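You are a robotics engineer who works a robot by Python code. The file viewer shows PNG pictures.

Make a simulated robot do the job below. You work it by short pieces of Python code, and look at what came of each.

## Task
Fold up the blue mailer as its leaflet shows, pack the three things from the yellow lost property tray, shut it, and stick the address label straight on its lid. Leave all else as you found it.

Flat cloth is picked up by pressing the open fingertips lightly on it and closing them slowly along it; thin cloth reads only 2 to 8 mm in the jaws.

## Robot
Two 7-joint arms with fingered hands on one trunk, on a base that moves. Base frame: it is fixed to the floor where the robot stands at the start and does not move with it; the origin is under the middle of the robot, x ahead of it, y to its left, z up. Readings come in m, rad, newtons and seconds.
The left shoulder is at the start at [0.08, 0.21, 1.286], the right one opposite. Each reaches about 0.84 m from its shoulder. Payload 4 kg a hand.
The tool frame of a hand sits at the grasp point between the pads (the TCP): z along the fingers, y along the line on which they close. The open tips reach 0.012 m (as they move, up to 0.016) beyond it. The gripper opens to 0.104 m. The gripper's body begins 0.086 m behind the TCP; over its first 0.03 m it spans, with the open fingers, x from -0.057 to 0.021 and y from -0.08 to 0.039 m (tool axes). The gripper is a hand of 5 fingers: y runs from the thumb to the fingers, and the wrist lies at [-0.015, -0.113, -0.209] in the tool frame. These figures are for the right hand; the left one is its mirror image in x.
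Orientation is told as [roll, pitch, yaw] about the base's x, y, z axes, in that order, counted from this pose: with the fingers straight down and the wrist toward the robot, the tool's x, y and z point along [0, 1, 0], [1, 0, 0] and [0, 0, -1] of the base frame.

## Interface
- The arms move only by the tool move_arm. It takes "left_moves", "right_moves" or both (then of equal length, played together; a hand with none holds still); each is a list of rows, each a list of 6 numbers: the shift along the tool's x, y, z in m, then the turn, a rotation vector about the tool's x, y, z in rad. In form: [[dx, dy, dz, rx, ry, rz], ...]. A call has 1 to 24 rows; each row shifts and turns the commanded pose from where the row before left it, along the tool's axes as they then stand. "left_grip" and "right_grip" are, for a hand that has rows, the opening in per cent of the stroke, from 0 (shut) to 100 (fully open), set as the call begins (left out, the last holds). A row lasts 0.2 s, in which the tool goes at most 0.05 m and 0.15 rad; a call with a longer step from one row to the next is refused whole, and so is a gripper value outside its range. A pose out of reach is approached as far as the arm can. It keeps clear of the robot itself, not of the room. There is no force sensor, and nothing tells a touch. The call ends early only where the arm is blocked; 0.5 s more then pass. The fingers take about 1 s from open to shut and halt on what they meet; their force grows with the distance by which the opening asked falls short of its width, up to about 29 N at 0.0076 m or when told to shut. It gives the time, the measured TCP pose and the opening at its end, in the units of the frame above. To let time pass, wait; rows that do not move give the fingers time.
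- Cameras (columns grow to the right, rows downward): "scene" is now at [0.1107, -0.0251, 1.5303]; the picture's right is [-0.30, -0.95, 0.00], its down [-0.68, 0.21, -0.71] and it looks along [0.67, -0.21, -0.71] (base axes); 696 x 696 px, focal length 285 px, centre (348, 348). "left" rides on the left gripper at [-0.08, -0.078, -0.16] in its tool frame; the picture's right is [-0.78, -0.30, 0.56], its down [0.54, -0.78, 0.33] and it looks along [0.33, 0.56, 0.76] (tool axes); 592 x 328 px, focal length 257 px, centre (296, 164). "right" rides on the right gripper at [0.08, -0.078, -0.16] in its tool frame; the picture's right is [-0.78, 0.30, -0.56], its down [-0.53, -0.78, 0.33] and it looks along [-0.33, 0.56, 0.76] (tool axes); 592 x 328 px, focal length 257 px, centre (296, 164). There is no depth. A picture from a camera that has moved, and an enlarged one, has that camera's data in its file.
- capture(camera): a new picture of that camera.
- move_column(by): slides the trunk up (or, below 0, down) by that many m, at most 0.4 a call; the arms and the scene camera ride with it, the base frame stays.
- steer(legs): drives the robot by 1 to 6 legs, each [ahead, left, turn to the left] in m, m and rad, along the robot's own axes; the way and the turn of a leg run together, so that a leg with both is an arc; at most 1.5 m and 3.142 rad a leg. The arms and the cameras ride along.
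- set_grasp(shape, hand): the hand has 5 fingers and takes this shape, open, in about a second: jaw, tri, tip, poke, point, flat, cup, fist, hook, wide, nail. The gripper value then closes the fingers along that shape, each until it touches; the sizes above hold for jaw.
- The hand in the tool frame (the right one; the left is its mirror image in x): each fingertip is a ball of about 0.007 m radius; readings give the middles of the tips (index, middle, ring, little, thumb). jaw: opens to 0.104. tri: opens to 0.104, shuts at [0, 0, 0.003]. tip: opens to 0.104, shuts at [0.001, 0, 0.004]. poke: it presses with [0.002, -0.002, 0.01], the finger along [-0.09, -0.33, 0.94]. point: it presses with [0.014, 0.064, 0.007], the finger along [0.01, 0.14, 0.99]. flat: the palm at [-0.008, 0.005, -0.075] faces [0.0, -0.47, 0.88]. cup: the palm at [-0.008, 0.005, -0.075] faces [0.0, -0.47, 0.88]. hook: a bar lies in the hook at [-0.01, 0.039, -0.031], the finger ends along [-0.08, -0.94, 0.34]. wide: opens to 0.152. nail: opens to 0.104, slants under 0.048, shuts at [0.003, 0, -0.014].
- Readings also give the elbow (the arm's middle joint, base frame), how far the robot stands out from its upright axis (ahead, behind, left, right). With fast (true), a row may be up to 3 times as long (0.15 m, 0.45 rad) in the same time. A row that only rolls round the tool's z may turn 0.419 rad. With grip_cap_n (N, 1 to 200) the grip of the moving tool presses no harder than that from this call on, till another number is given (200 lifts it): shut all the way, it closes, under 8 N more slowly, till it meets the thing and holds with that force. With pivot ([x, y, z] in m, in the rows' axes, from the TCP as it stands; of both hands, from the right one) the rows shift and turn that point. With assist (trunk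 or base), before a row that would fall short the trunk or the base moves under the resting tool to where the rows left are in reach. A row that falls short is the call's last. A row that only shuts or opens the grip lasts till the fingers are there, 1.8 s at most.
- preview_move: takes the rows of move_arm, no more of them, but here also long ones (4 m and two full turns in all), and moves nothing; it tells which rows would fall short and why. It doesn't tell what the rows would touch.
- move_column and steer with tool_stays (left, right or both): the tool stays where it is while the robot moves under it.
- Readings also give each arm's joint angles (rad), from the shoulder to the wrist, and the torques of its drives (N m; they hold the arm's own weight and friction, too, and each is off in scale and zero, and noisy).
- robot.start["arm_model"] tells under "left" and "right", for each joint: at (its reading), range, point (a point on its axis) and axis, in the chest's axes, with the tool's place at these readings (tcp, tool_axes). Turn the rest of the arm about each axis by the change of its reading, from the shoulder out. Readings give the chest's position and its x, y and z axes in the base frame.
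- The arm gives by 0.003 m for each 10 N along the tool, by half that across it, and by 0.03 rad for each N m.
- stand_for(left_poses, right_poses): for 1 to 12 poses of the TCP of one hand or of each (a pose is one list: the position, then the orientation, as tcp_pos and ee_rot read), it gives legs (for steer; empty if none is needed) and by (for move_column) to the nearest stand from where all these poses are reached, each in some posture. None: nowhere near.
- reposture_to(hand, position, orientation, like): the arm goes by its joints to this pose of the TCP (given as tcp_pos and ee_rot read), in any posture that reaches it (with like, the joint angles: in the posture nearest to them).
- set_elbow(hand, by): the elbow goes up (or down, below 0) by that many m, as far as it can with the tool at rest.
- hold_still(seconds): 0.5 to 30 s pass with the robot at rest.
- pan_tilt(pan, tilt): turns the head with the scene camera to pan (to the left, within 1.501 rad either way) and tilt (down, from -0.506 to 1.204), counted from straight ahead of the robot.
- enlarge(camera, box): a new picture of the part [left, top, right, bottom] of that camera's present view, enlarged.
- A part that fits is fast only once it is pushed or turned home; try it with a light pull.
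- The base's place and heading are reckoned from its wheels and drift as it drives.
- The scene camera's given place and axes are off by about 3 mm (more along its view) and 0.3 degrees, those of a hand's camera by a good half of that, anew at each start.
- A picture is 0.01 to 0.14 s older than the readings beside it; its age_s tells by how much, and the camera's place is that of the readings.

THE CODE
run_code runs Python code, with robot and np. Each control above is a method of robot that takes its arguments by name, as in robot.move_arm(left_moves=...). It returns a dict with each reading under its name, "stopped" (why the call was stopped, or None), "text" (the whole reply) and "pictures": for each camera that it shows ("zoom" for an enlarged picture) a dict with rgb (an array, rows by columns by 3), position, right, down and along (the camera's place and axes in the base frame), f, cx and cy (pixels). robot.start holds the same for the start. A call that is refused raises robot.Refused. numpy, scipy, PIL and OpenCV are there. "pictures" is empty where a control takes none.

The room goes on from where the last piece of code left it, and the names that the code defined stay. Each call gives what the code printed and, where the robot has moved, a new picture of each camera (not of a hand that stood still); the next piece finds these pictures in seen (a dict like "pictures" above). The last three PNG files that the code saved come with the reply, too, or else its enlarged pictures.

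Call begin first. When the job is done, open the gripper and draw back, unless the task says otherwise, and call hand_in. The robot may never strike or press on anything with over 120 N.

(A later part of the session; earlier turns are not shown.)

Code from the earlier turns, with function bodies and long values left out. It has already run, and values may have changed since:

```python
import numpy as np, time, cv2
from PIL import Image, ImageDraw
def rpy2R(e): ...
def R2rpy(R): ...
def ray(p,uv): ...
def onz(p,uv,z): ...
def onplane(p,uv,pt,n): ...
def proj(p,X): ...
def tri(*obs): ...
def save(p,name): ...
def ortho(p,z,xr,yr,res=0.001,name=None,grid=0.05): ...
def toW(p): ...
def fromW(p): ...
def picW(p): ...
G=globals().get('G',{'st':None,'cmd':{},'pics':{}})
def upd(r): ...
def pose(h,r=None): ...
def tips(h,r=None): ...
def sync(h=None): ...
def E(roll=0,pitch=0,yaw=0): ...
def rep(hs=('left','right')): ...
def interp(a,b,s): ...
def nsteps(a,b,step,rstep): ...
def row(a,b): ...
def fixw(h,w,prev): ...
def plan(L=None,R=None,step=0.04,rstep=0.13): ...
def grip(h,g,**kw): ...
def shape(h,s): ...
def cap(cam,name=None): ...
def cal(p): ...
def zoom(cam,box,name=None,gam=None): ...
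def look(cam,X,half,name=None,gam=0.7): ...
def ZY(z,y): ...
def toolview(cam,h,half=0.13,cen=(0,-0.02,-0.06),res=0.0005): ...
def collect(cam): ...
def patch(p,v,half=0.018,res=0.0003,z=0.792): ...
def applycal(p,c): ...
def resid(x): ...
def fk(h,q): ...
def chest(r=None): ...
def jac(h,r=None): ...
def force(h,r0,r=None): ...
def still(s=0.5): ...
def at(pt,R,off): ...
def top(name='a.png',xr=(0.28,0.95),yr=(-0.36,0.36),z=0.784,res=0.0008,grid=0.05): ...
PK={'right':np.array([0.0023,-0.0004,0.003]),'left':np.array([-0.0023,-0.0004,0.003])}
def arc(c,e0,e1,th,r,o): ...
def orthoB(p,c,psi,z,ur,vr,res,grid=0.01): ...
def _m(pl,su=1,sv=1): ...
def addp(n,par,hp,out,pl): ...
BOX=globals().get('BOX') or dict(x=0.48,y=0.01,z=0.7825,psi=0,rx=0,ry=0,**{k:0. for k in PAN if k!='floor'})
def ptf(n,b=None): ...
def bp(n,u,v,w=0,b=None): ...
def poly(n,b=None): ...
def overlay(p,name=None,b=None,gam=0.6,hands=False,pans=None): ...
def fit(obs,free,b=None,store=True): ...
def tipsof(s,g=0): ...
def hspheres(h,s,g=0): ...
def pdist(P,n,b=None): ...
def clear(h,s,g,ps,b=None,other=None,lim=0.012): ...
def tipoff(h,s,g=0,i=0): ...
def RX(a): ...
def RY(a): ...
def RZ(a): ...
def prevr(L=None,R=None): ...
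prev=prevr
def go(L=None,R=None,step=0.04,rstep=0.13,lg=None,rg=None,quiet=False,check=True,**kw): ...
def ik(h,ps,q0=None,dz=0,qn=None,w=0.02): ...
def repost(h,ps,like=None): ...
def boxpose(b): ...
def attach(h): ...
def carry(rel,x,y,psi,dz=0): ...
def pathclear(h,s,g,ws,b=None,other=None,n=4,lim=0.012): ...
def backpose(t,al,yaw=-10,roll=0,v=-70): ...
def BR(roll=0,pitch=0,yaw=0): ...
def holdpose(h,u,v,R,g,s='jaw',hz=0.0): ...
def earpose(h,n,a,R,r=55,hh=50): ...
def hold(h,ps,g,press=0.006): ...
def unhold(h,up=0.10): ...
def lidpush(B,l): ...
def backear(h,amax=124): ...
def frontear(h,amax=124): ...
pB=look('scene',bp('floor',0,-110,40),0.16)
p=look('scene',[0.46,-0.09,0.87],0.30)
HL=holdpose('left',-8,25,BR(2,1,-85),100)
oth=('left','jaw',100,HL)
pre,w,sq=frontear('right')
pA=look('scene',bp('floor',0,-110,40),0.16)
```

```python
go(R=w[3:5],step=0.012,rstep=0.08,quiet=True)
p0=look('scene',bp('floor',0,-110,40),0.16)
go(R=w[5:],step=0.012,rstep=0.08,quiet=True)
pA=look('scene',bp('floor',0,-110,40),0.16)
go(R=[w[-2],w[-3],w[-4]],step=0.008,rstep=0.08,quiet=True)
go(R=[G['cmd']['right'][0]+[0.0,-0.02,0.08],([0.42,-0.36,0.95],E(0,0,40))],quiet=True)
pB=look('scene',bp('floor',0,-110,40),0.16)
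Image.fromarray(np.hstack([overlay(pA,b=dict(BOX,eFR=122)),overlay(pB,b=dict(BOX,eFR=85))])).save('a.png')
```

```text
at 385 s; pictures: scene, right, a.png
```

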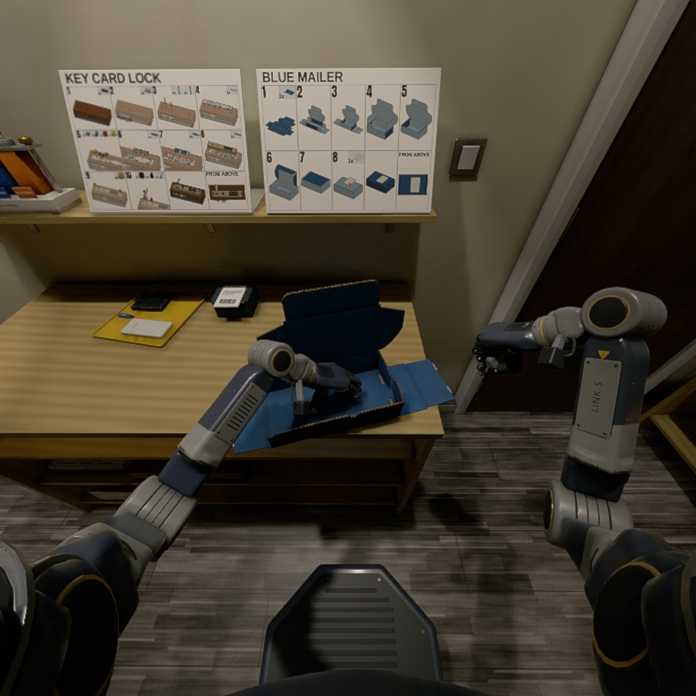

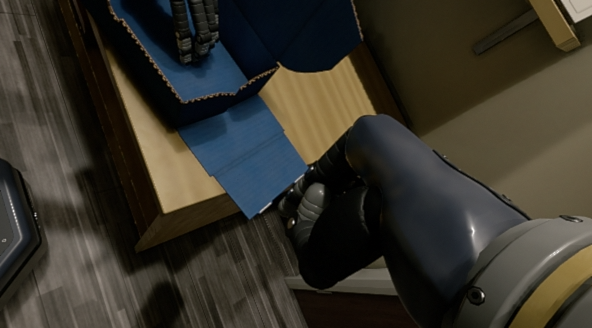

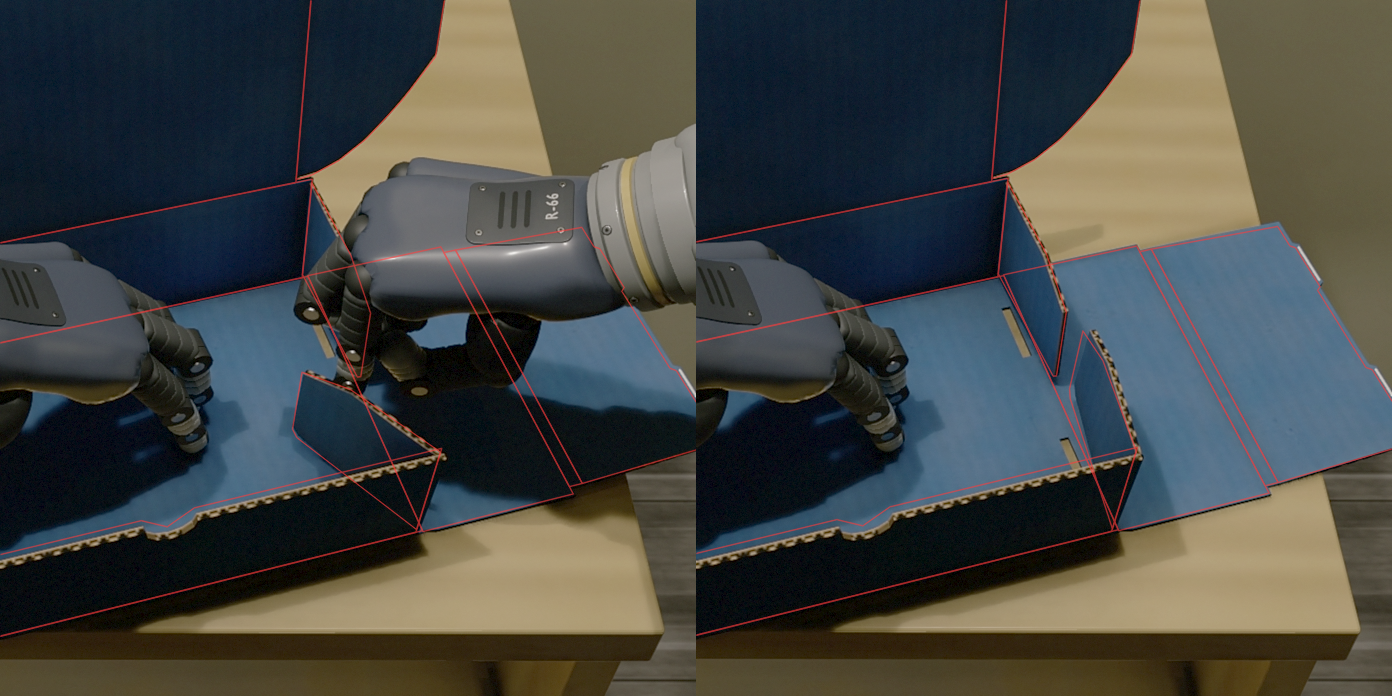

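```python
BOX.update(eFR=82,F=85)
unhold('left',0.12)
go(L=[([0.36,0.20,0.95],E(0,0,-30))],quiet=True)
shape('left','poke'); shape('right','jaw')
print(G['st']['left_fingertips'])
HR=holdpose('right',-8,-22,BR(-2,1,80),100); print(clear('right','jaw',100,HR))
for g_,v_ in ((85,-22),(80,-25)):
    print(clear('right','jaw',g_,holdpose('right',-8,v_,BR(-2,1,80),g_)))
oth=('right','jaw',100,HR)
pre,w=backear('left')
pathclear('left','poke',0,[G['cmd']['left']]+pre+w[:1],None,oth,lim=0.005)
print([clear('left','poke',0,ps,dict(BOX,eBL=a),oth,0.006) for a,ps in zip((0,0,30,60,90,108,124),w)])
print(prev(L=pre+w)); print(prev(R=[(HR[0]+[0,0,0.1],HR[1]),HR]))
```

```text
[[-0.0018, 0.0011, 0.0037], [0.0089, -0.0045, -0.0474], [0.0241, -0.0072, -0.055], [0.0372, -0.0092, -0.0619], [-0.006, -0.0038, -0.0408]]
{'floor': 'f0tip 0', 'table': 'f0tip 2'}
{'floor': 'f0tip 0', 'table': 'f0tip 2'}
{'floor': 'f0tip 0', 'table': 'f0tip 2'}
[{}, {'eBL': 'f0tip 1'}, {'eBL': 'f0tip 0'}, {'eBL': 'f0tip 1', 'dL': 'f0 4'}, {'eBL': 'f0tip 0', 'dL': 'palm 3'}, {'eBL': 'f0tip 1'}, {'eBL': 'f0tip 0'}]
every row is in reach
every row is in reach
at 395 s; pictures: scene, right, left
```

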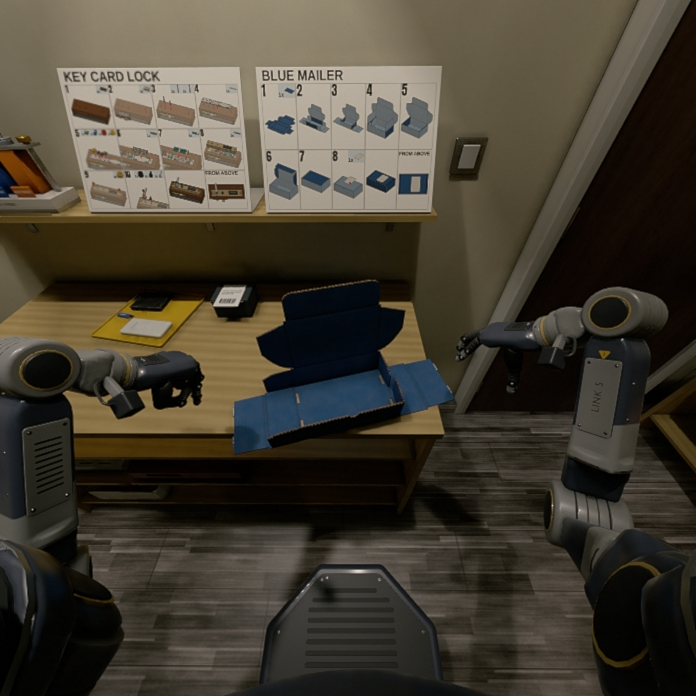

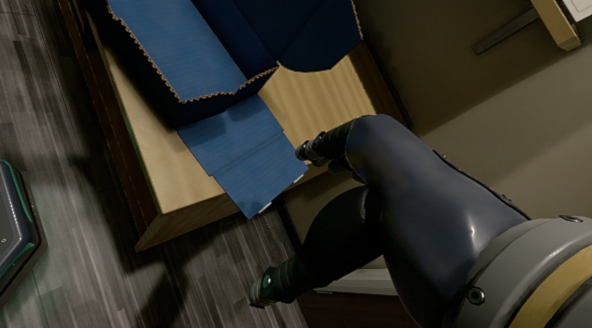

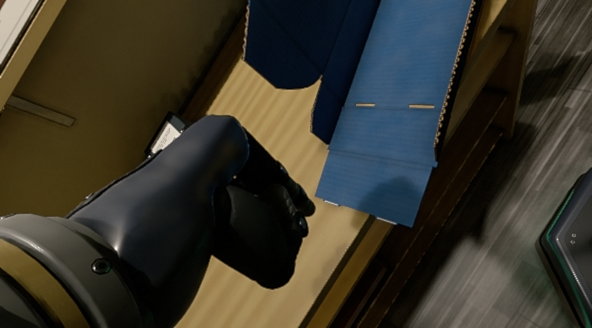

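```python
wr=[G['cmd']['right'],(HR[0]+[-0.03,-0.08,0.12],HR[1]),(HR[0]+[0,0,0.1],HR[1]),HR]
pathclear('right','jaw',100,wr)
go(R=wr[1:2],quiet=True)
hold('right',HR,100,0.013)
go(L=pre,quiet=True); go(L=w,step=0.012,rstep=0.08,quiet=True)
pA=look('scene',bp('floor',0,110,40),0.16)
go(L=[w[-2],w[-3],w[-4]],step=0.008,rstep=0.08,quiet=True)
go(L=[G['cmd']['left'][0]+[-0.04,0.04,0.08]],quiet=True)
pB=look('scene',bp('floor',0,110,40),0.16)
Image.fromarray(np.hstack([overlay(pA,b=dict(BOX,eBL=122)),overlay(pB,b=dict(BOX,eBL=85))])).save('a.png')
```

```text
seg 2 1.0 {'floor': 'f0tip 0', 'table': 'f0tip 2'}
hold [ -0.9   1.1 -16.8] [0.7883 0.7903 0.7934 0.8131 0.7898]
at 417 s; pictures: scene, right, left, a.png
```

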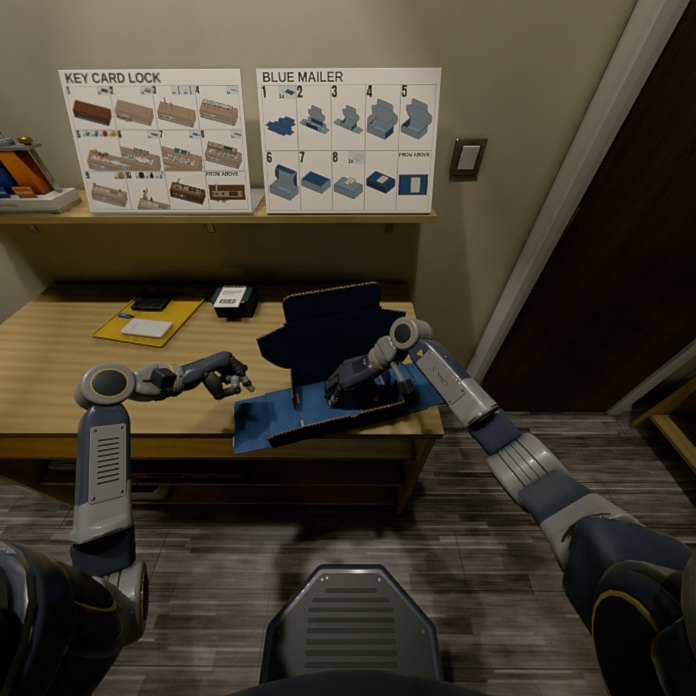

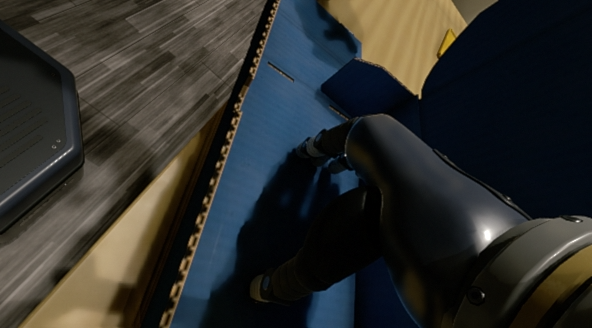

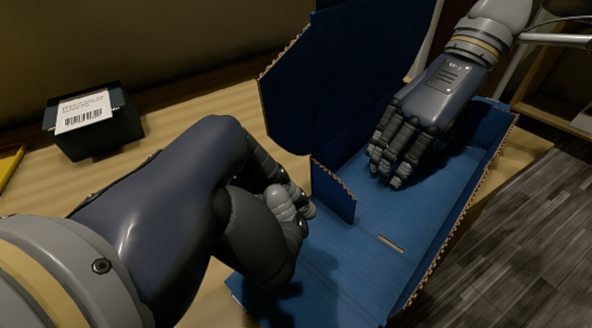

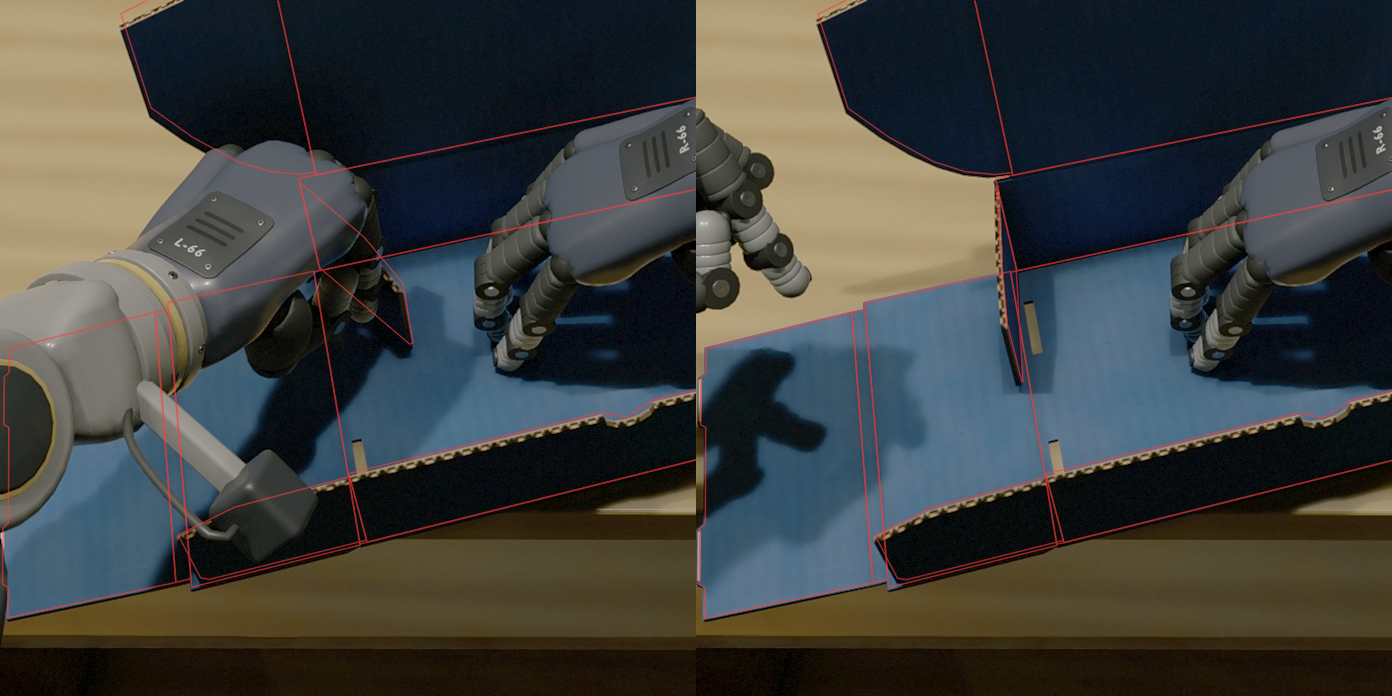

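```python
BOX.update(eBL=82,B=88)
go(R=[G['cmd']['right'][0]-[0,0,0.003]],quiet=True)
pre,w,sq=frontear('left',127)
pathclear('left','poke',0,[G['cmd']['left']]+pre+w[:1],None,oth,lim=0.005)
print([(a,clear('left','poke',0,ps,dict(BOX,eFL=max(a,0)),oth,0.006)) for (a,R),ps in zip(sq,w)])
go(L=pre+w[:1],quiet=True); go(L=w[1:],step=0.012,rstep=0.08,quiet=True)
pA=look('scene',bp('floor',0,110,40),0.16)
go(L=[w[-2],w[-3],w[-4]],step=0.008,rstep=0.08,quiet=True)
go(L=[G['cmd']['left'][0]+[0.0,0.02,0.08],([0.40,0.18,0.92],E(0,0,-40))],quiet=True)
pB=look('scene',bp('floor',0,110,40),0.16)
Image.fromarray(np.hstack([overlay(pA,b=dict(BOX,eFL=122)),overlay(pB,b=dict(BOX,eFL=85))])).save('a.png')
```

```text
[(-15, {}), (0, {'eFL': 'f0 -1'}), (30, {'eFL': 'f0 -1'}), (60, {'eFL': 'f0tip -1'}), (90, {'eFL': 'f0tip -1'}), (108, {'eFL': 'f0tip -0'}), (127, {'eFL': 'f0tip 0'})]
at 434 s; pictures: scene, left, a.png
```

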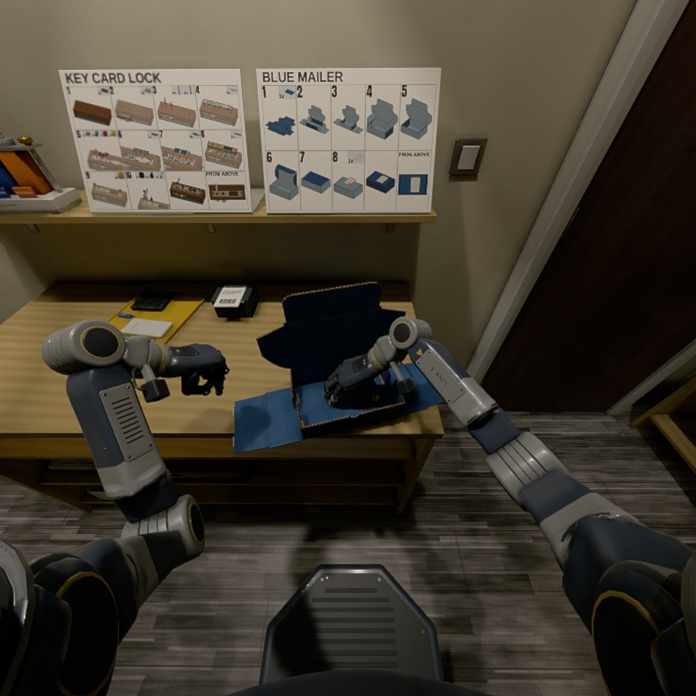

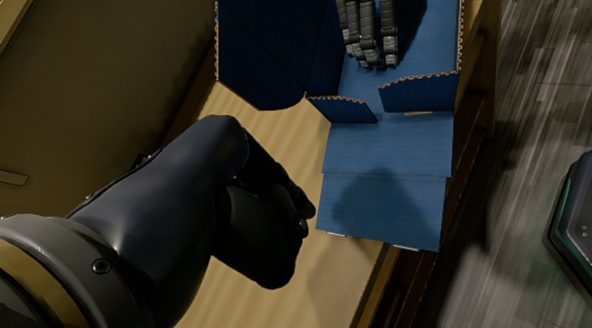

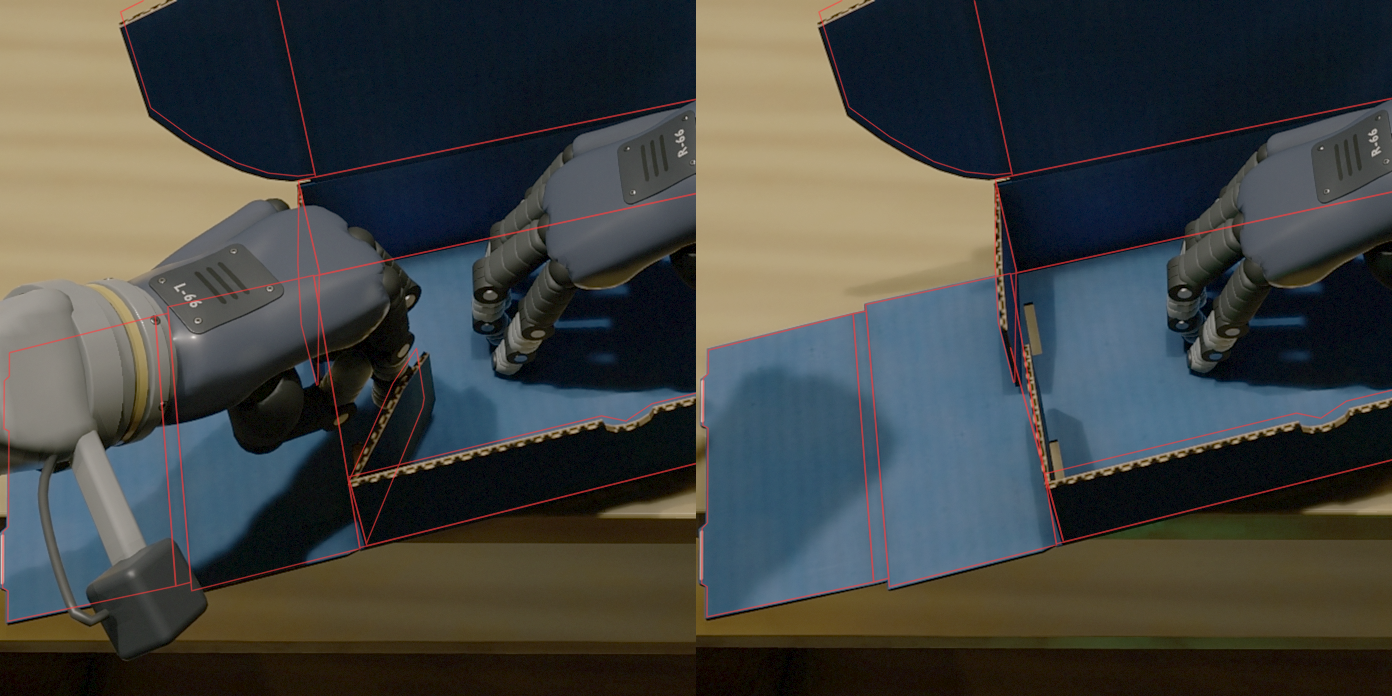

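```python
BOX.update(eFL=87,F=81.5,lid=0,B=88)
Rn=BR(0,-25,0)
def fpush(a): return at(bp('F',-76.5-55,40,-8.5,dict(BOX,F=a)),Rn,PK['left'])
w=[(fpush(60)[0]+[0,0,0.08],Rn),fpush(65),fpush(96)]
pathclear('left','poke',0,[G['cmd']['left']]+w[:2],None,oth)
go(L=w[:2],quiet=True); go(L=w[2:],step=0.008,quiet=True); still(1.0)
go(L=[fpush(70)],step=0.005,quiet=True); go(L=[(fpush(60)[0]+[-0.02,0.12,0.06],Rn)],quiet=True)
shape('left','nail'); grip('left',45); thL=np.array(G['st']['left_fingertips'][4]); print(thL)
p=look('scene',bp('floor',0,60,40),0.22); overlay(p,'a.png',b=dict(BOX,F=87));
def hookpose(t,roll):
    k=min(1,max(t,0)/38); b=dict(BOX,SL=t,TL=10*k,IL=8*k)
    R=RZ(BOX['psi'])@RX(roll)@E(0,-30,0)
    return at(bp('IL',-57,220,-8,b),R,thL),b
for t,ro in ((-6,0),(0,0),(15,10),(30,25),(45,35),(60,45),(75,55),(85,60)):
    ps,b=hookpose(t,ro); print(t,clear('left','nail',45,ps,b,oth),ik('left',ps)[0].round(2))
```

```text
[-0.0008 -0.0314 -0.0149]
-6 {'TL': 'th 8', 'IL': 'th -4', 'table': 'f0tip 6'} [ 0.   -0.41 -0.11  1.92 -0.81 -0.49  0.85]
0 {'TL': 'th 8', 'IL': 'th -4', 'table': 'thtip 10'} [ 0.   -0.41 -0.11  1.95 -0.77 -0.52  0.8 ]
15 {'TL': 'th 10', 'IL': 'th -4'} [-0.09 -0.36 -0.14  2.02 -0.86 -0.74  0.71]
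30 {'TL': 'th 11', 'IL': 'th -4'} [-0.21 -0.24 -0.22  2.02 -1.02 -1.02  0.57]
45 {'TL': 'th 10', 'IL': 'th -3'} [-0.28 -0.12 -0.29  1.98 -1.11 -1.21  0.45]
60 {'TL': 'th 10', 'IL': 'th -3'} [-0.35  0.   -0.35  1.89 -1.19 -1.37  0.34]
75 {'TL': 'th 9', 'IL': 'f2 -4'} [-0.41  0.12 -0.4   1.77 -1.26 -1.5   0.24]
85 {'TL': 'th 9', 'IL': 'f2 -8'} [-0.45  0.19 -0.42  1.68 -1.28 -1.56  0.2 ]
at 450 s; pictures: scene, left, a.png
```

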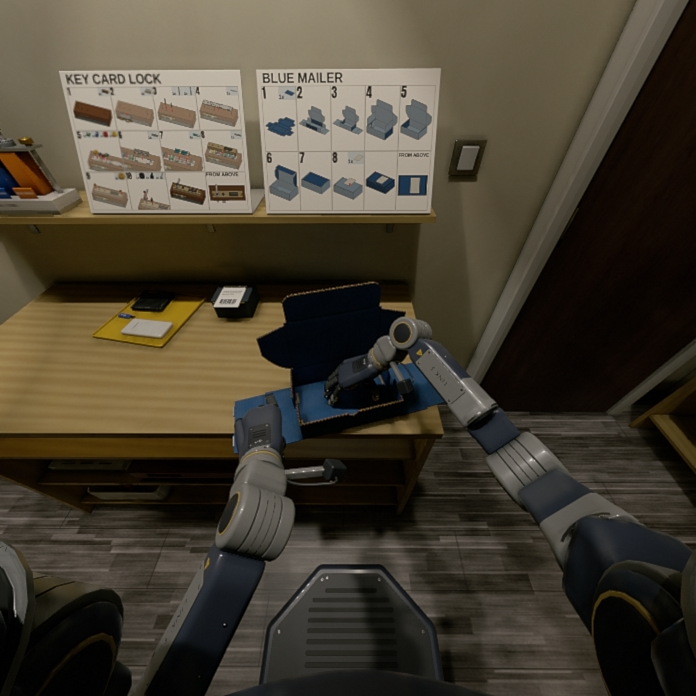

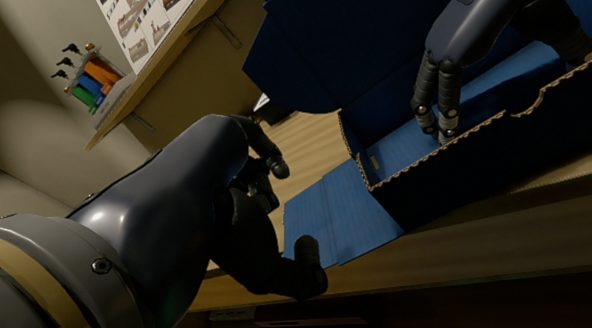

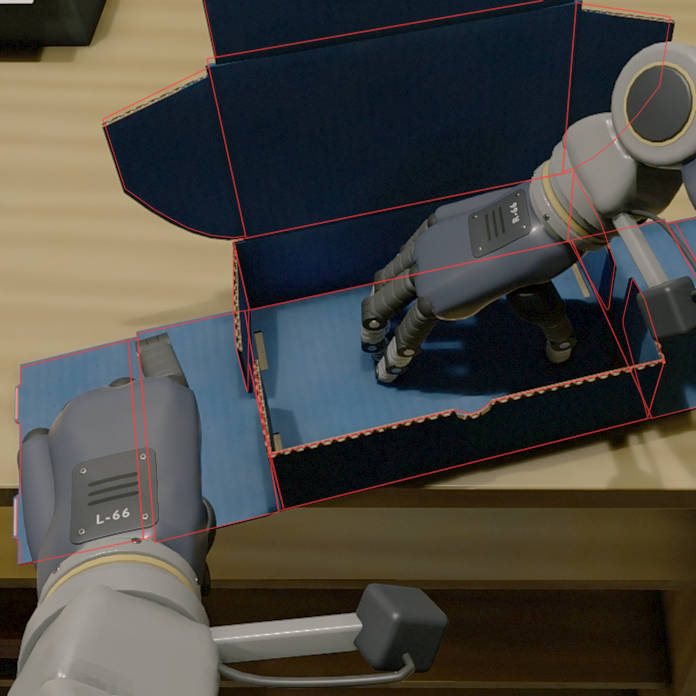

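```python
BOX.update(F=87,B=88.5,lid=1)
def hookpose(t,roll,u=-62,w_=-8):
    k=min(1,max(t,0)/38); b=dict(BOX,SL=max(t,0),TL=10*k,IL=8*k)
    R=RZ(BOX['psi'])@RX(roll)@E(0,-32,0)
    return at(bp('IL',u,220,w_,b),R,thL),b
s0=hookpose(0,0,-88,-12.5)[0]; s1=hookpose(0,0,-62,-12.5)[0]
w=[(s0[0]+[0,0,0.05],s0[1]),s0,s1]
pathclear('left','nail',45,[G['cmd']['left']]+w,None,oth,lim=0.004)
sq=[(0,0),(15,12),(30,28),(45,42),(60,55),(72,65)]
print([clear('left','nail',45,*hookpose(t,ro),oth,0.004) for t,ro in sq]); print(prev(L=w+[hookpose(t,ro)[0] for t,ro in sq]))
go(L=w,quiet=True,step=0.02); print(tips('left')[[0,4]])
go(L=[hookpose(t,ro)[0] for t,ro in sq[:3]],step=0.012,rstep=0.07)
p=look('scene',bp('floor',0,120,50),0.18); overlay(p,'a.png',b=hookpose(30,0)[1]);
```

```text
seg 2 0.5 {'IL': 'thtip 4'}
  seg 2 0.75 {'IL': 'thtip 4'}
  seg 2 1.0 {'IL': 'th 3'}
[{'IL': 'thtip -1'}, {'IL': 'thtip -1'}, {'IL': 'thtip -1'}, {'IL': 'thtip -1'}, {'IL': 'thtip -1'}, {'IL': 'thtip -1'}]
every row is in reach
[[0.4026 0.1345 0.7991]
 [0.3509 0.1214 0.7669]]
left p [0.3888 0.1179 0.8331] rpy [ 32.5 -28.   -1.8] err mm [ 2.4  0.8 -1.9] deg 0.4 gap 0.0471 nail q [-0.12 -0.28 -0.31  2.   -1.13 -0.97  0.6 ]
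at 458 s; pictures: scene, left, a.png
```

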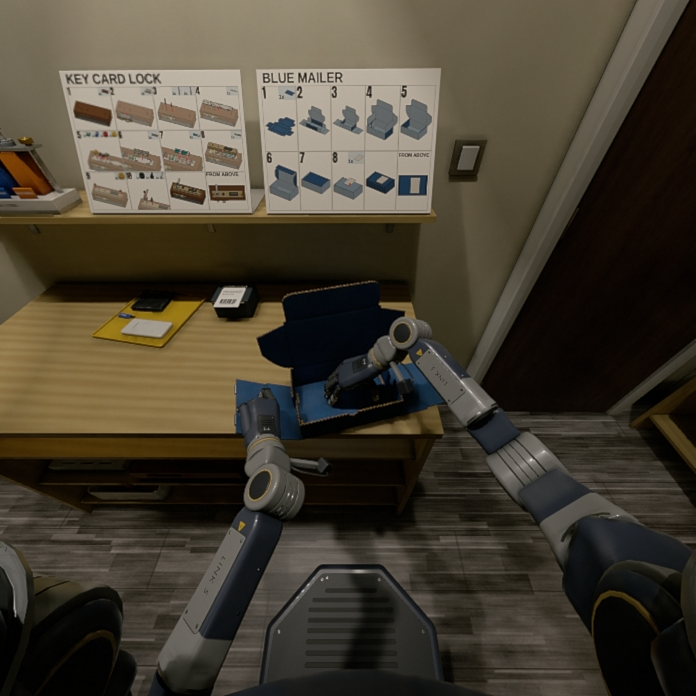

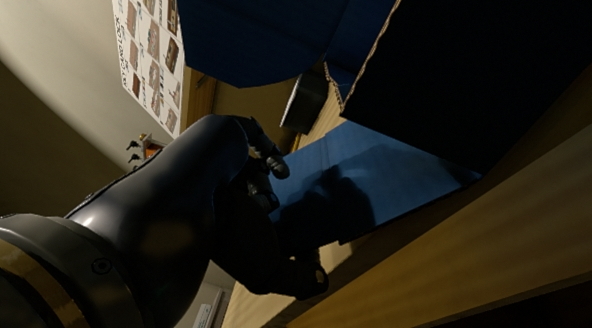

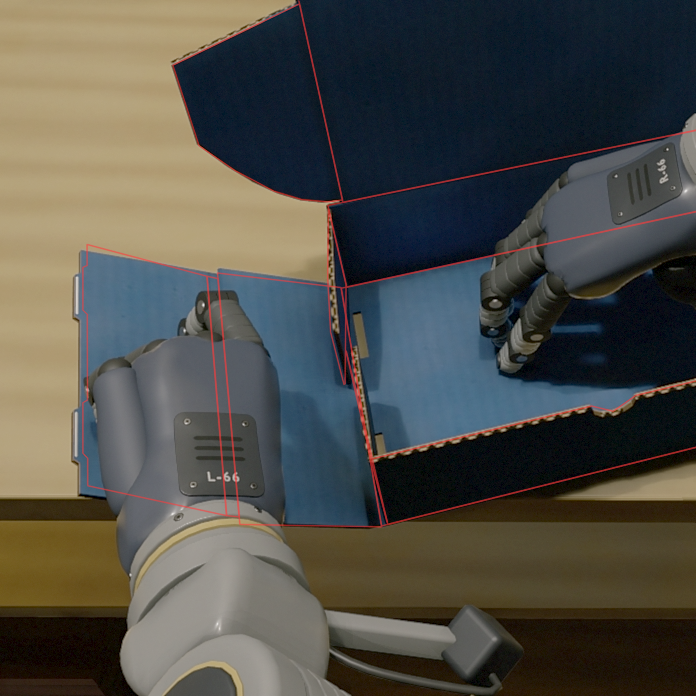

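```python
sq=[(45,42),(60,55),(75,66)]
go(L=[hookpose(t,ro)[0] for t,ro in sq],step=0.012,rstep=0.07,quiet=True)
pA=look('scene',bp('floor',0,120,50),0.18)
go(L=[hookpose(t,ro)[0] for t,ro in ((60,55),(45,45),(28,38))],step=0.008,rstep=0.07,quiet=True)
o=hookpose(28,38,-140)[0]
go(L=[o,(o[0]+[0,0.12,0.05],E(0,-25,-10))],quiet=True)
pB=look('scene',bp('floor',0,120,50),0.18)
Image.fromarray(np.hstack([overlay(pA,b=hookpose(75,0)[1]),overlay(pB,b=dict(BOX,SL=38))])).save('a.png')
```

```text
at 470 s; pictures: scene, left, a.png
```

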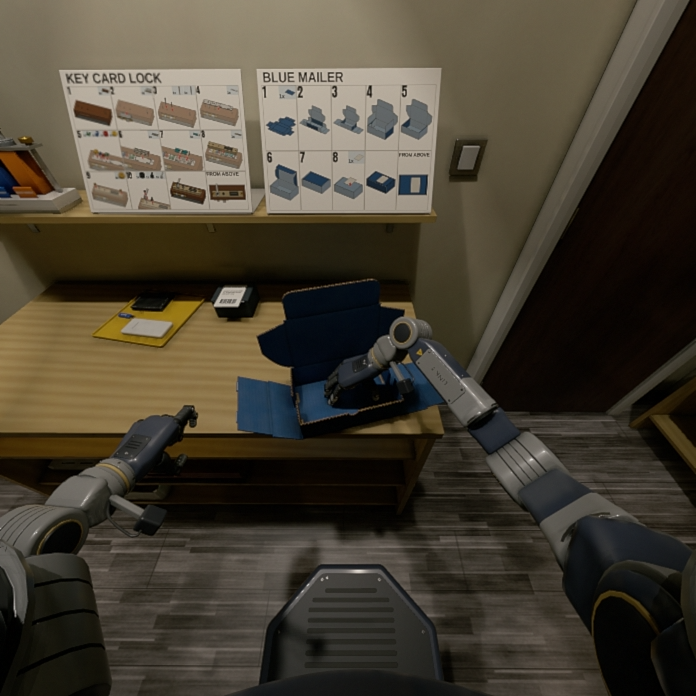

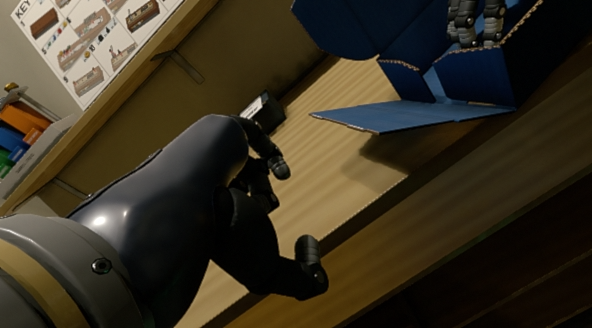

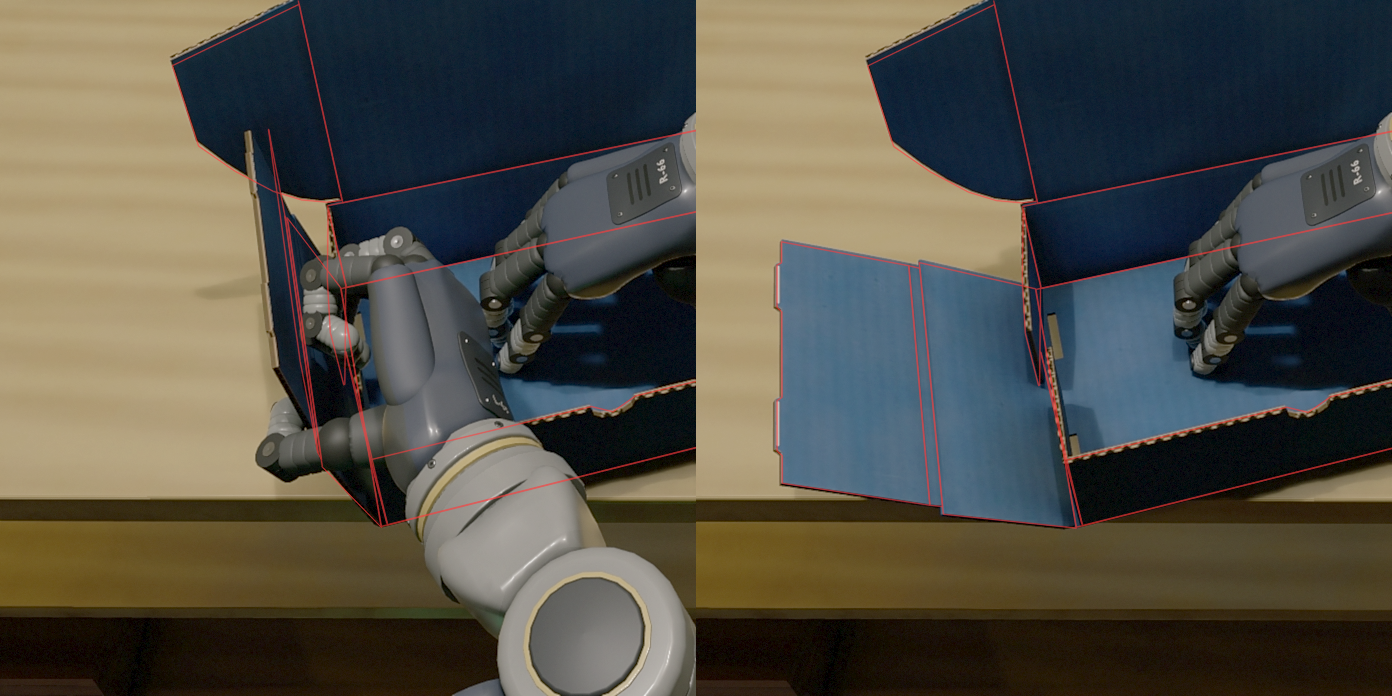

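```python
BOX.update(SL=38,TL=0,IL=0,B=88,lid=0)
unhold('right',0.02); grip('right',70)
HR=holdpose('right',-8,-45,BR(-2,1,80),70); print(clear('right','jaw',70,HR))
go(R=[(HR[0]+[0,0,0.006],HR[1])],quiet=True); r0=G['st']; go(R=[(HR[0]-[0,0,0.013],HR[1])],quiet=True); print(force('right',r0))
oth=('right','jaw',70,HR)
shape('left','jaw')
def rollstate(S,w,phi): return dict(BOX,**{'S'+S:w,'T'+S:phi/2,'I'+S:phi/2})
def rollpose(h,w,phi,r2,beta=None,g=None,r1=None,u=-15,tgap=0):
    S='L' if h=='left' else 'R'; sv=1 if S=='L' else -1; b=rollstate(S,w,phi)
    P=bp('I'+S,u,sv*(200.5+r2),-8,b); Rb,tb=ptf('floor',b)
    if r1 is not None:
        T=bp('S'+S,u,sv*(194-r1),-8.5-tgap,b); d=Rb.T@(P-T); beta=np.degrees(np.arctan2(d[2],-sv*d[1])); g=(np.linalg.norm(d)/2-0.007)/0.052*100
    R=BR(0,-beta,-90*sv); a=0.007+0.052*g/100
    return at(P,R,[0,a,0.004]),round(float(g),1),round(float(beta),1),b
SEQ=[dict(w=30,phi=0,r2=62,beta=58,g=35),dict(w=38,phi=0,r2=62,beta=58,g=35),dict(w=55,phi=15,r2=56,beta=58,g=35),dict(w=72,phi=25,r2=52,beta=58,g=35),dict(w=90,phi=30,r2=50,beta=55,g=45),
dict(w=90,phi=50,r2=50,r1=25,tgap=12),dict(w=90,phi=70,r2=50,r1=25,tgap=4),dict(w=90,phi=90,r2=50,r1=25),dict(w=90,phi=105,r2=50,r1=28),dict(w=90,phi=120,r2=50,r1=30),dict(w=90,phi=135,r2=50,r1=34),dict(w=90,phi=150,r2=50,r1=42),dict(w=90,phi=165,r2=50,r1=48),dict(w=90,phi=180,r2=50,r1=50)]
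q=None
for s in SEQ:
    ps,g,be,b=rollpose('left',**s); q,e,_,wr=ik('left',ps,q); print(s['w'],s['phi'],'g',g,'beta',be,clear('left','jaw',g,ps,b,oth,0.008),q.round(2),round(e,3))
```

```text
{'floor': 'f0tip 0', 'table': 'f0tip 2'}
[ -0.2668   0.5592 -20.7299]
30 0 g 35.0 beta 58.0 {'IL': 'f1tip -6'} [ 0.96  0.52 -0.42  0.87  1.78 -1.96 -1.77] 0.0
38 0 g 35.0 beta 58.0 {'IL': 'f1tip -6'} [ 0.91  0.49 -0.33  0.96  1.76 -1.96 -1.69] 0.0
55 15 g 35.0 beta 58.0 {'IL': 'f1tip -1'} [ 0.57  0.41  0.09  1.16  1.63 -1.96 -1.53] 0.0
72 25 g 35.0 beta 58.0 {'IL': 'f0tip -0'} [ 0.28  0.38  0.34  1.26  1.56 -1.9  -1.48] 0.0
90 30 g 45.0 beta 55.0 {'IL': 'f0tip 0'} [ 0.2   0.35  0.28  1.32  1.53 -1.78 -1.48] 0.0
90 50 g 72.4 beta 50.8 {'IL': 'f1tip 0'} [ 0.19  0.34  0.27  1.32  1.46 -1.76 -1.49] 0.0
90 70 g 65.1 beta 42.3 {'eFL': 'thtip 4', 'SL': 'thtip 5', 'IL': 'f1tip -0'} [ 0.16  0.35  0.23  1.4   1.32 -1.73 -1.42] 0.0
90 90 g 57.2 beta 30.8 {'eFL': 'thtip 0', 'SL': 'thtip 1', 'IL': 'f0tip 0'} [ 0.13  0.38  0.18  1.48  1.14 -1.73 -1.32] 0.0
90 105 g 53.3 beta 22.7 {'eFL': 'thtip 0', 'SL': 'thtip 0', 'IL': 'f0tip 0'} [ 0.1   0.41  0.15  1.51  1.   -1.74 -1.27] 0.0
90 120 g 47.4 beta 13.9 {'eFL': 'thtip 0', 'SL': 'thtip 0', 'IL': 'f0tip 0'} [ 0.06  0.44  0.11  1.54  0.85 -1.76 -1.2 ] 0.0
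90 135 g 40.3 beta 7.0 {'eFL': 'thtip -0', 'SL': 'thtip 0', 'TL': 'th 6', 'IL': 'f0tip -0'} [ 0.03  0.46  0.08  1.54  0.74 -1.79 -1.17] 0.0
90 150 g 31.6 beta 5.4 {'eFL': 'thtip -0', 'SL': 'thtip 0', 'IL': 'f0tip -0'} [ 0.03  0.45  0.08  1.53  0.71 -1.78 -1.18] 0.0
90 165 g 20.9 beta 4.2 {'eFL': 'thtip -0', 'SL': 'thtip 0', 'IL': 'f0tip 0'} [ 0.04  0.45  0.08  1.52  0.69 -1.78 -1.2 ] 0.0
90 180 g 8.7 beta 0.0 {'eFL': 'thtip -0', 'SL': 'thtip 0', 'IL': 'f2tip 0'} [ 0.02  0.46  0.06  1.53  0.62 -1.8  -1.18] 0.0
at 477 s; pictures: scene, right, left
```

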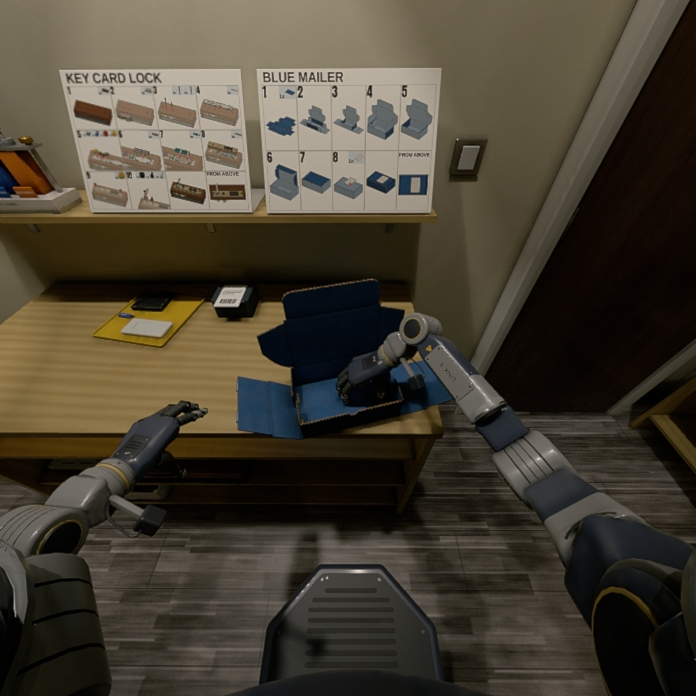

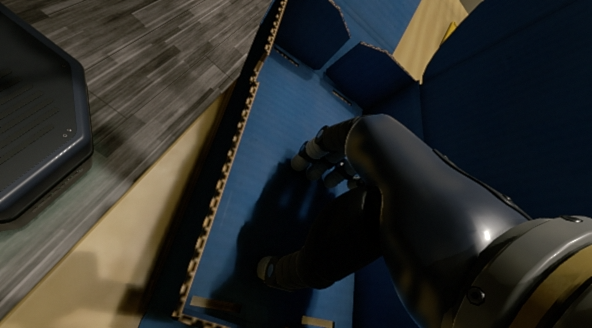

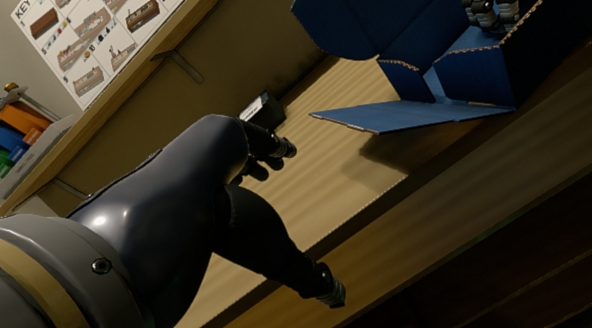

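```python
def rollpose(h,w,phi,r2,beta=None,g=None,r1=None,u=-15,tgap=0,dy=0,o=8):
    S='L' if h=='left' else 'R'; sv=1 if S=='L' else -1; b=rollstate(S,w,phi)
    P=bp('I'+S,u,sv*(200.5+r2),-o,b); Rb,tb=ptf('floor',b)
    if r1 is not None:
        T=bp('S'+S,u,sv*(194-r1),-8.5-tgap,b); d=Rb.T@(P-T); beta=np.degrees(np.arctan2(d[2],-sv*d[1])); g=(np.linalg.norm(d)/2-0.007)/0.052*100
    R=BR(0,-beta,-(90-dy)*sv); a=0.007+0.052*g/100
    return at(P,R,[0,a,0.004]),round(float(g),1),round(float(beta),1),b
SEQ[:5]=[dict(w=34,phi=0,r2=88,beta=58,g=35,dy=20,o=14),dict(w=38,phi=0,r2=62,beta=58,g=35,dy=20,o=16),dict(w=55,phi=12,r2=56,beta=58,g=35,dy=15,o=10),dict(w=72,phi=22,r2=52,beta=58,g=35,dy=8),dict(w=88,phi=28,r2=50,beta=55,g=35)]
W_=[rollpose('left',**s) for s in SEQ]
for x_ in W_[:5]: print(clear('left','jaw',x_[1],x_[0],x_[3],oth,0.008))
pre=[(W_[0][0][0]+[-0.03,0.05,0.04],W_[0][0][1])]
pathclear('left','jaw',35,[G['cmd']['left']]+pre+[W_[0][0]],None,oth)
print(prev(L=pre+[x_[0] for x_ in W_]))
go(L=pre+[W_[0][0]],lg=35,quiet=True)
go(L=[x_[0] for x_ in W_[1:5]],step=0.012,rstep=0.07)
p=look('scene',bp('floor',0,110,60),0.16); overlay(p,'a.png',b=W_[4][3]);
```

```text
{}
{'IL': 'f0 -1'}
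{'IL': 'f0tip 1'}
{'IL': 'f0tip -1'}
{'IL': 'f0tip 0'}
every row is in reach
Traceback (most recent call last):
  File "code71", line 16, in <module>
    go(L=[x_[0] for x_ in W_[1:5]],step=0.012,rstep=0.07)
    ~~^^^^^^^^^^^^^^^^^^^^^^^^^^^^^^^^^^^^^^^^^^^^^^^^^^^
RuntimeError: PREVIEW: left hand would fall short: row 4 (row 4: joint 1 at its end (1 is at the shoulder); short by 0.008 m and 0.035 rad; another posture of the arm reaches the last pose; with assist the robot looks for a place from which the rows are in reach)
at 479 s; pictures: scene, left
```

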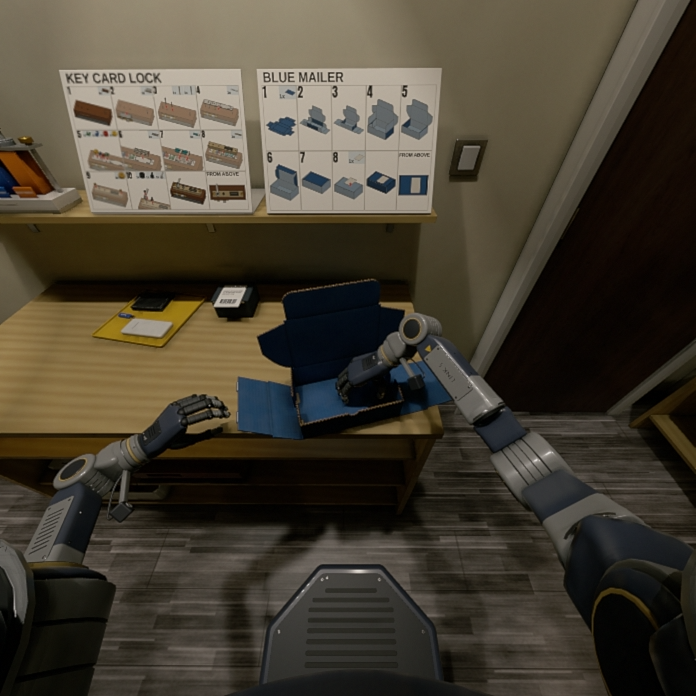

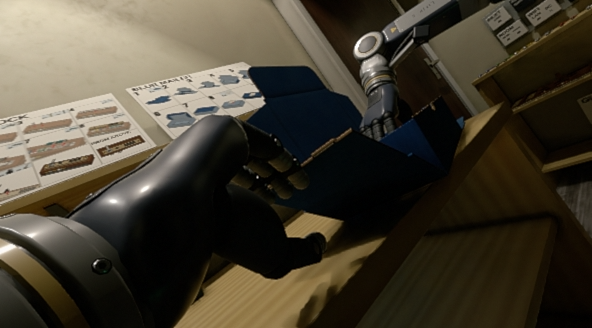

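```python
rep(['left']); print(toW(G['st']['left_elbow']))
up=(W_[0][0][0]+[-0.03,0.05,0.10],W_[0][0][1])
go(L=[pre[0],up]); print(ik('left',up))
repost('left',up); print(toW(G['st']['left_elbow']))
print(prev(L=pre+[x_[0] for x_ in W_]))
```

```text
left p [0.3742 0.1926 0.8435] rpy [  0.5 -58.2 -55.6] err mm [ 0.5  0.6 -2.1] deg 0.3 gap 0.0353 jaw q [-1.36 -0.65  1.57  1.26  2.38 -1.39 -1.84]
[-0.0233  0.2944  0.9157]
left p [0.3444 0.2405 0.945 ] rpy [  0.5 -58.  -55.5] err mm [ 0.7 -1.5 -0.6] deg 0.3 gap 0.0353 jaw q [-1.26 -0.82  1.67  1.45  2.48 -1.42 -1.6 ]
(array([ 1.0629,  0.367 , -0.0267,  1.4482,  1.7775, -1.9571, -1.269 ]), 7.056559082658759e-05, array([0.0733, 0.2003, 0.8684]), array([0.2206, 0.4457, 0.9603]))
left p [0.3445 0.2423 0.9457] rpy [  0.4 -58.1 -55.6] err mm [0.8 0.3 0.1] deg 0.2 gap 0.0353 jaw q [-1.26 -0.9   1.57  1.44  2.58 -1.38 -1.67]
[-0.0593  0.3391  0.9719]
left hand would fall short: row 6, 7, 8, 9, 10, 11, 12, 13, 14, 15 (row 6: joint 1 at its end (1 is at the shoulder); short by 0.007 m and 0.017 rad; another posture of the arm reaches the last pose; with assist the robot looks for a place from which the rows are in reach)
at 482 s; pictures: scene, left
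```

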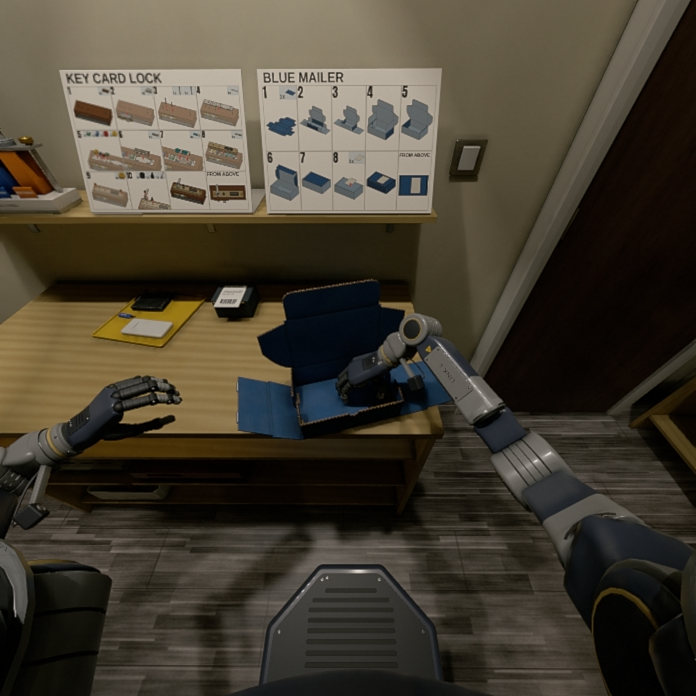

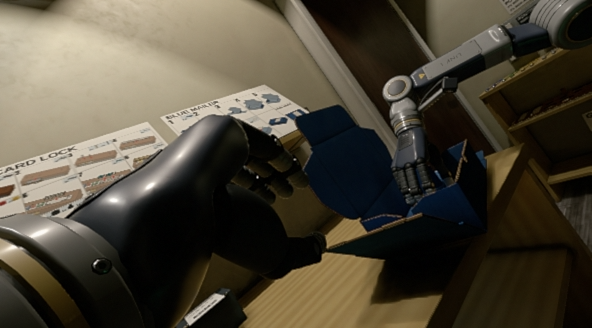

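```python
ps=(np.array([0.42,0.22,0.98]),E(0,-15,-45)); print(ik('left',ps))
repost('left',ps); print(toW(G['st']['left_elbow']))
print(prev(L=pre+[x_[0] for x_ in W_]))
```

```text
(array([ 0.7025,  0.7074, -0.0475,  1.7047,  1.0404, -1.9571, -0.7913]), 3.746867042814421e-05, array([0.1646, 0.2381, 0.9158]), array([0.3148, 0.3463, 1.1527]))
Traceback (most recent call last):
  File "code73", line 3, in <module>
    repost('left',ps); print(toW(G['st']['left_elbow']))
    ~~~~~~^^^^^^^^^^^
Refused: it found no way there; nothing moved
at 482 s; pictures: scene
```

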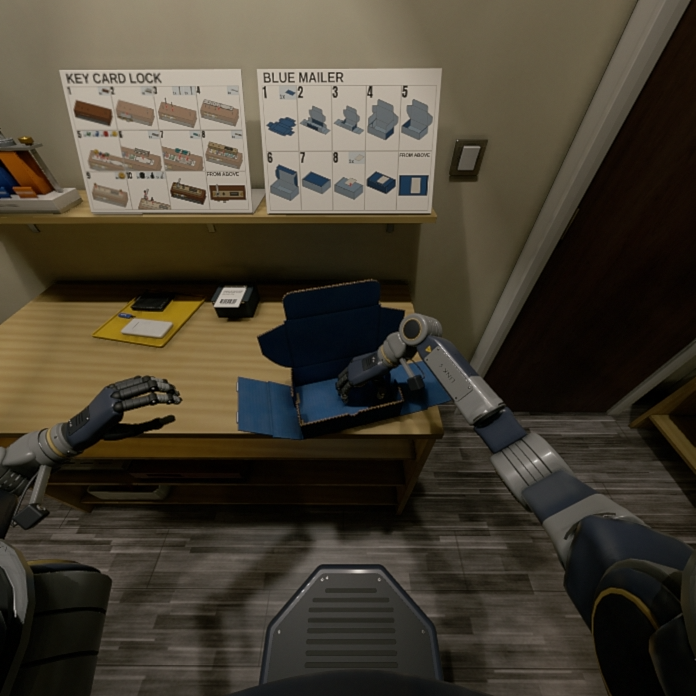

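```python
ps=(np.array([0.42,0.22,0.96]),E(0,-40,-15))
print(ik('left',ps)); print(clear('left','jaw',35,ps,None,oth,0.03))
go(L=[ps])
r=upd(robot.set_elbow(hand='left',by=-0.12)); rep(['left']); print(toW(G['st']['left_elbow']))
try: repost('left',ps)
except Exception as e: print(e)
print(prev(L=pre+[x_[0] for x_ in W_]))
```

```text
(array([ 0.3906,  0.1325,  0.3873,  2.0682,  1.0163, -1.3167, -0.8292]), 1.5841409428967803e-05, array([0.05  , 0.1229, 0.857 ]), array([0.2101, 0.2917, 1.0474]))
{}
left p [0.4202 0.2187 0.9605] rpy [ -0.3 -40.  -14.8] err mm [ 0.2 -1.3  0.5] deg 0.3 gap 0.0353 jaw q [-1.22 -1.11  1.34  2.08  1.27 -0.26 -0.21]
left p [0.4201 0.219  0.96  ] rpy [ -0.3 -40.  -14.8] err mm [ 0.1 -1.  -0. ] deg 0.3 gap 0.0353 jaw q [-1.16 -0.63  1.59  2.08  1.25 -0.74 -0.52]
[-0.0584  0.2744  0.9137]
left p [0.421  0.2193 0.9611] rpy [  0.  -40.3 -15.3] err mm [ 1.  -0.7  1.1] deg 0.4 gap 0.0353 jaw q [ 0.39  0.13  0.4   2.07  1.03 -1.33 -0.83]
every row is in reach
at 488 s; pictures: scene, right, left
```

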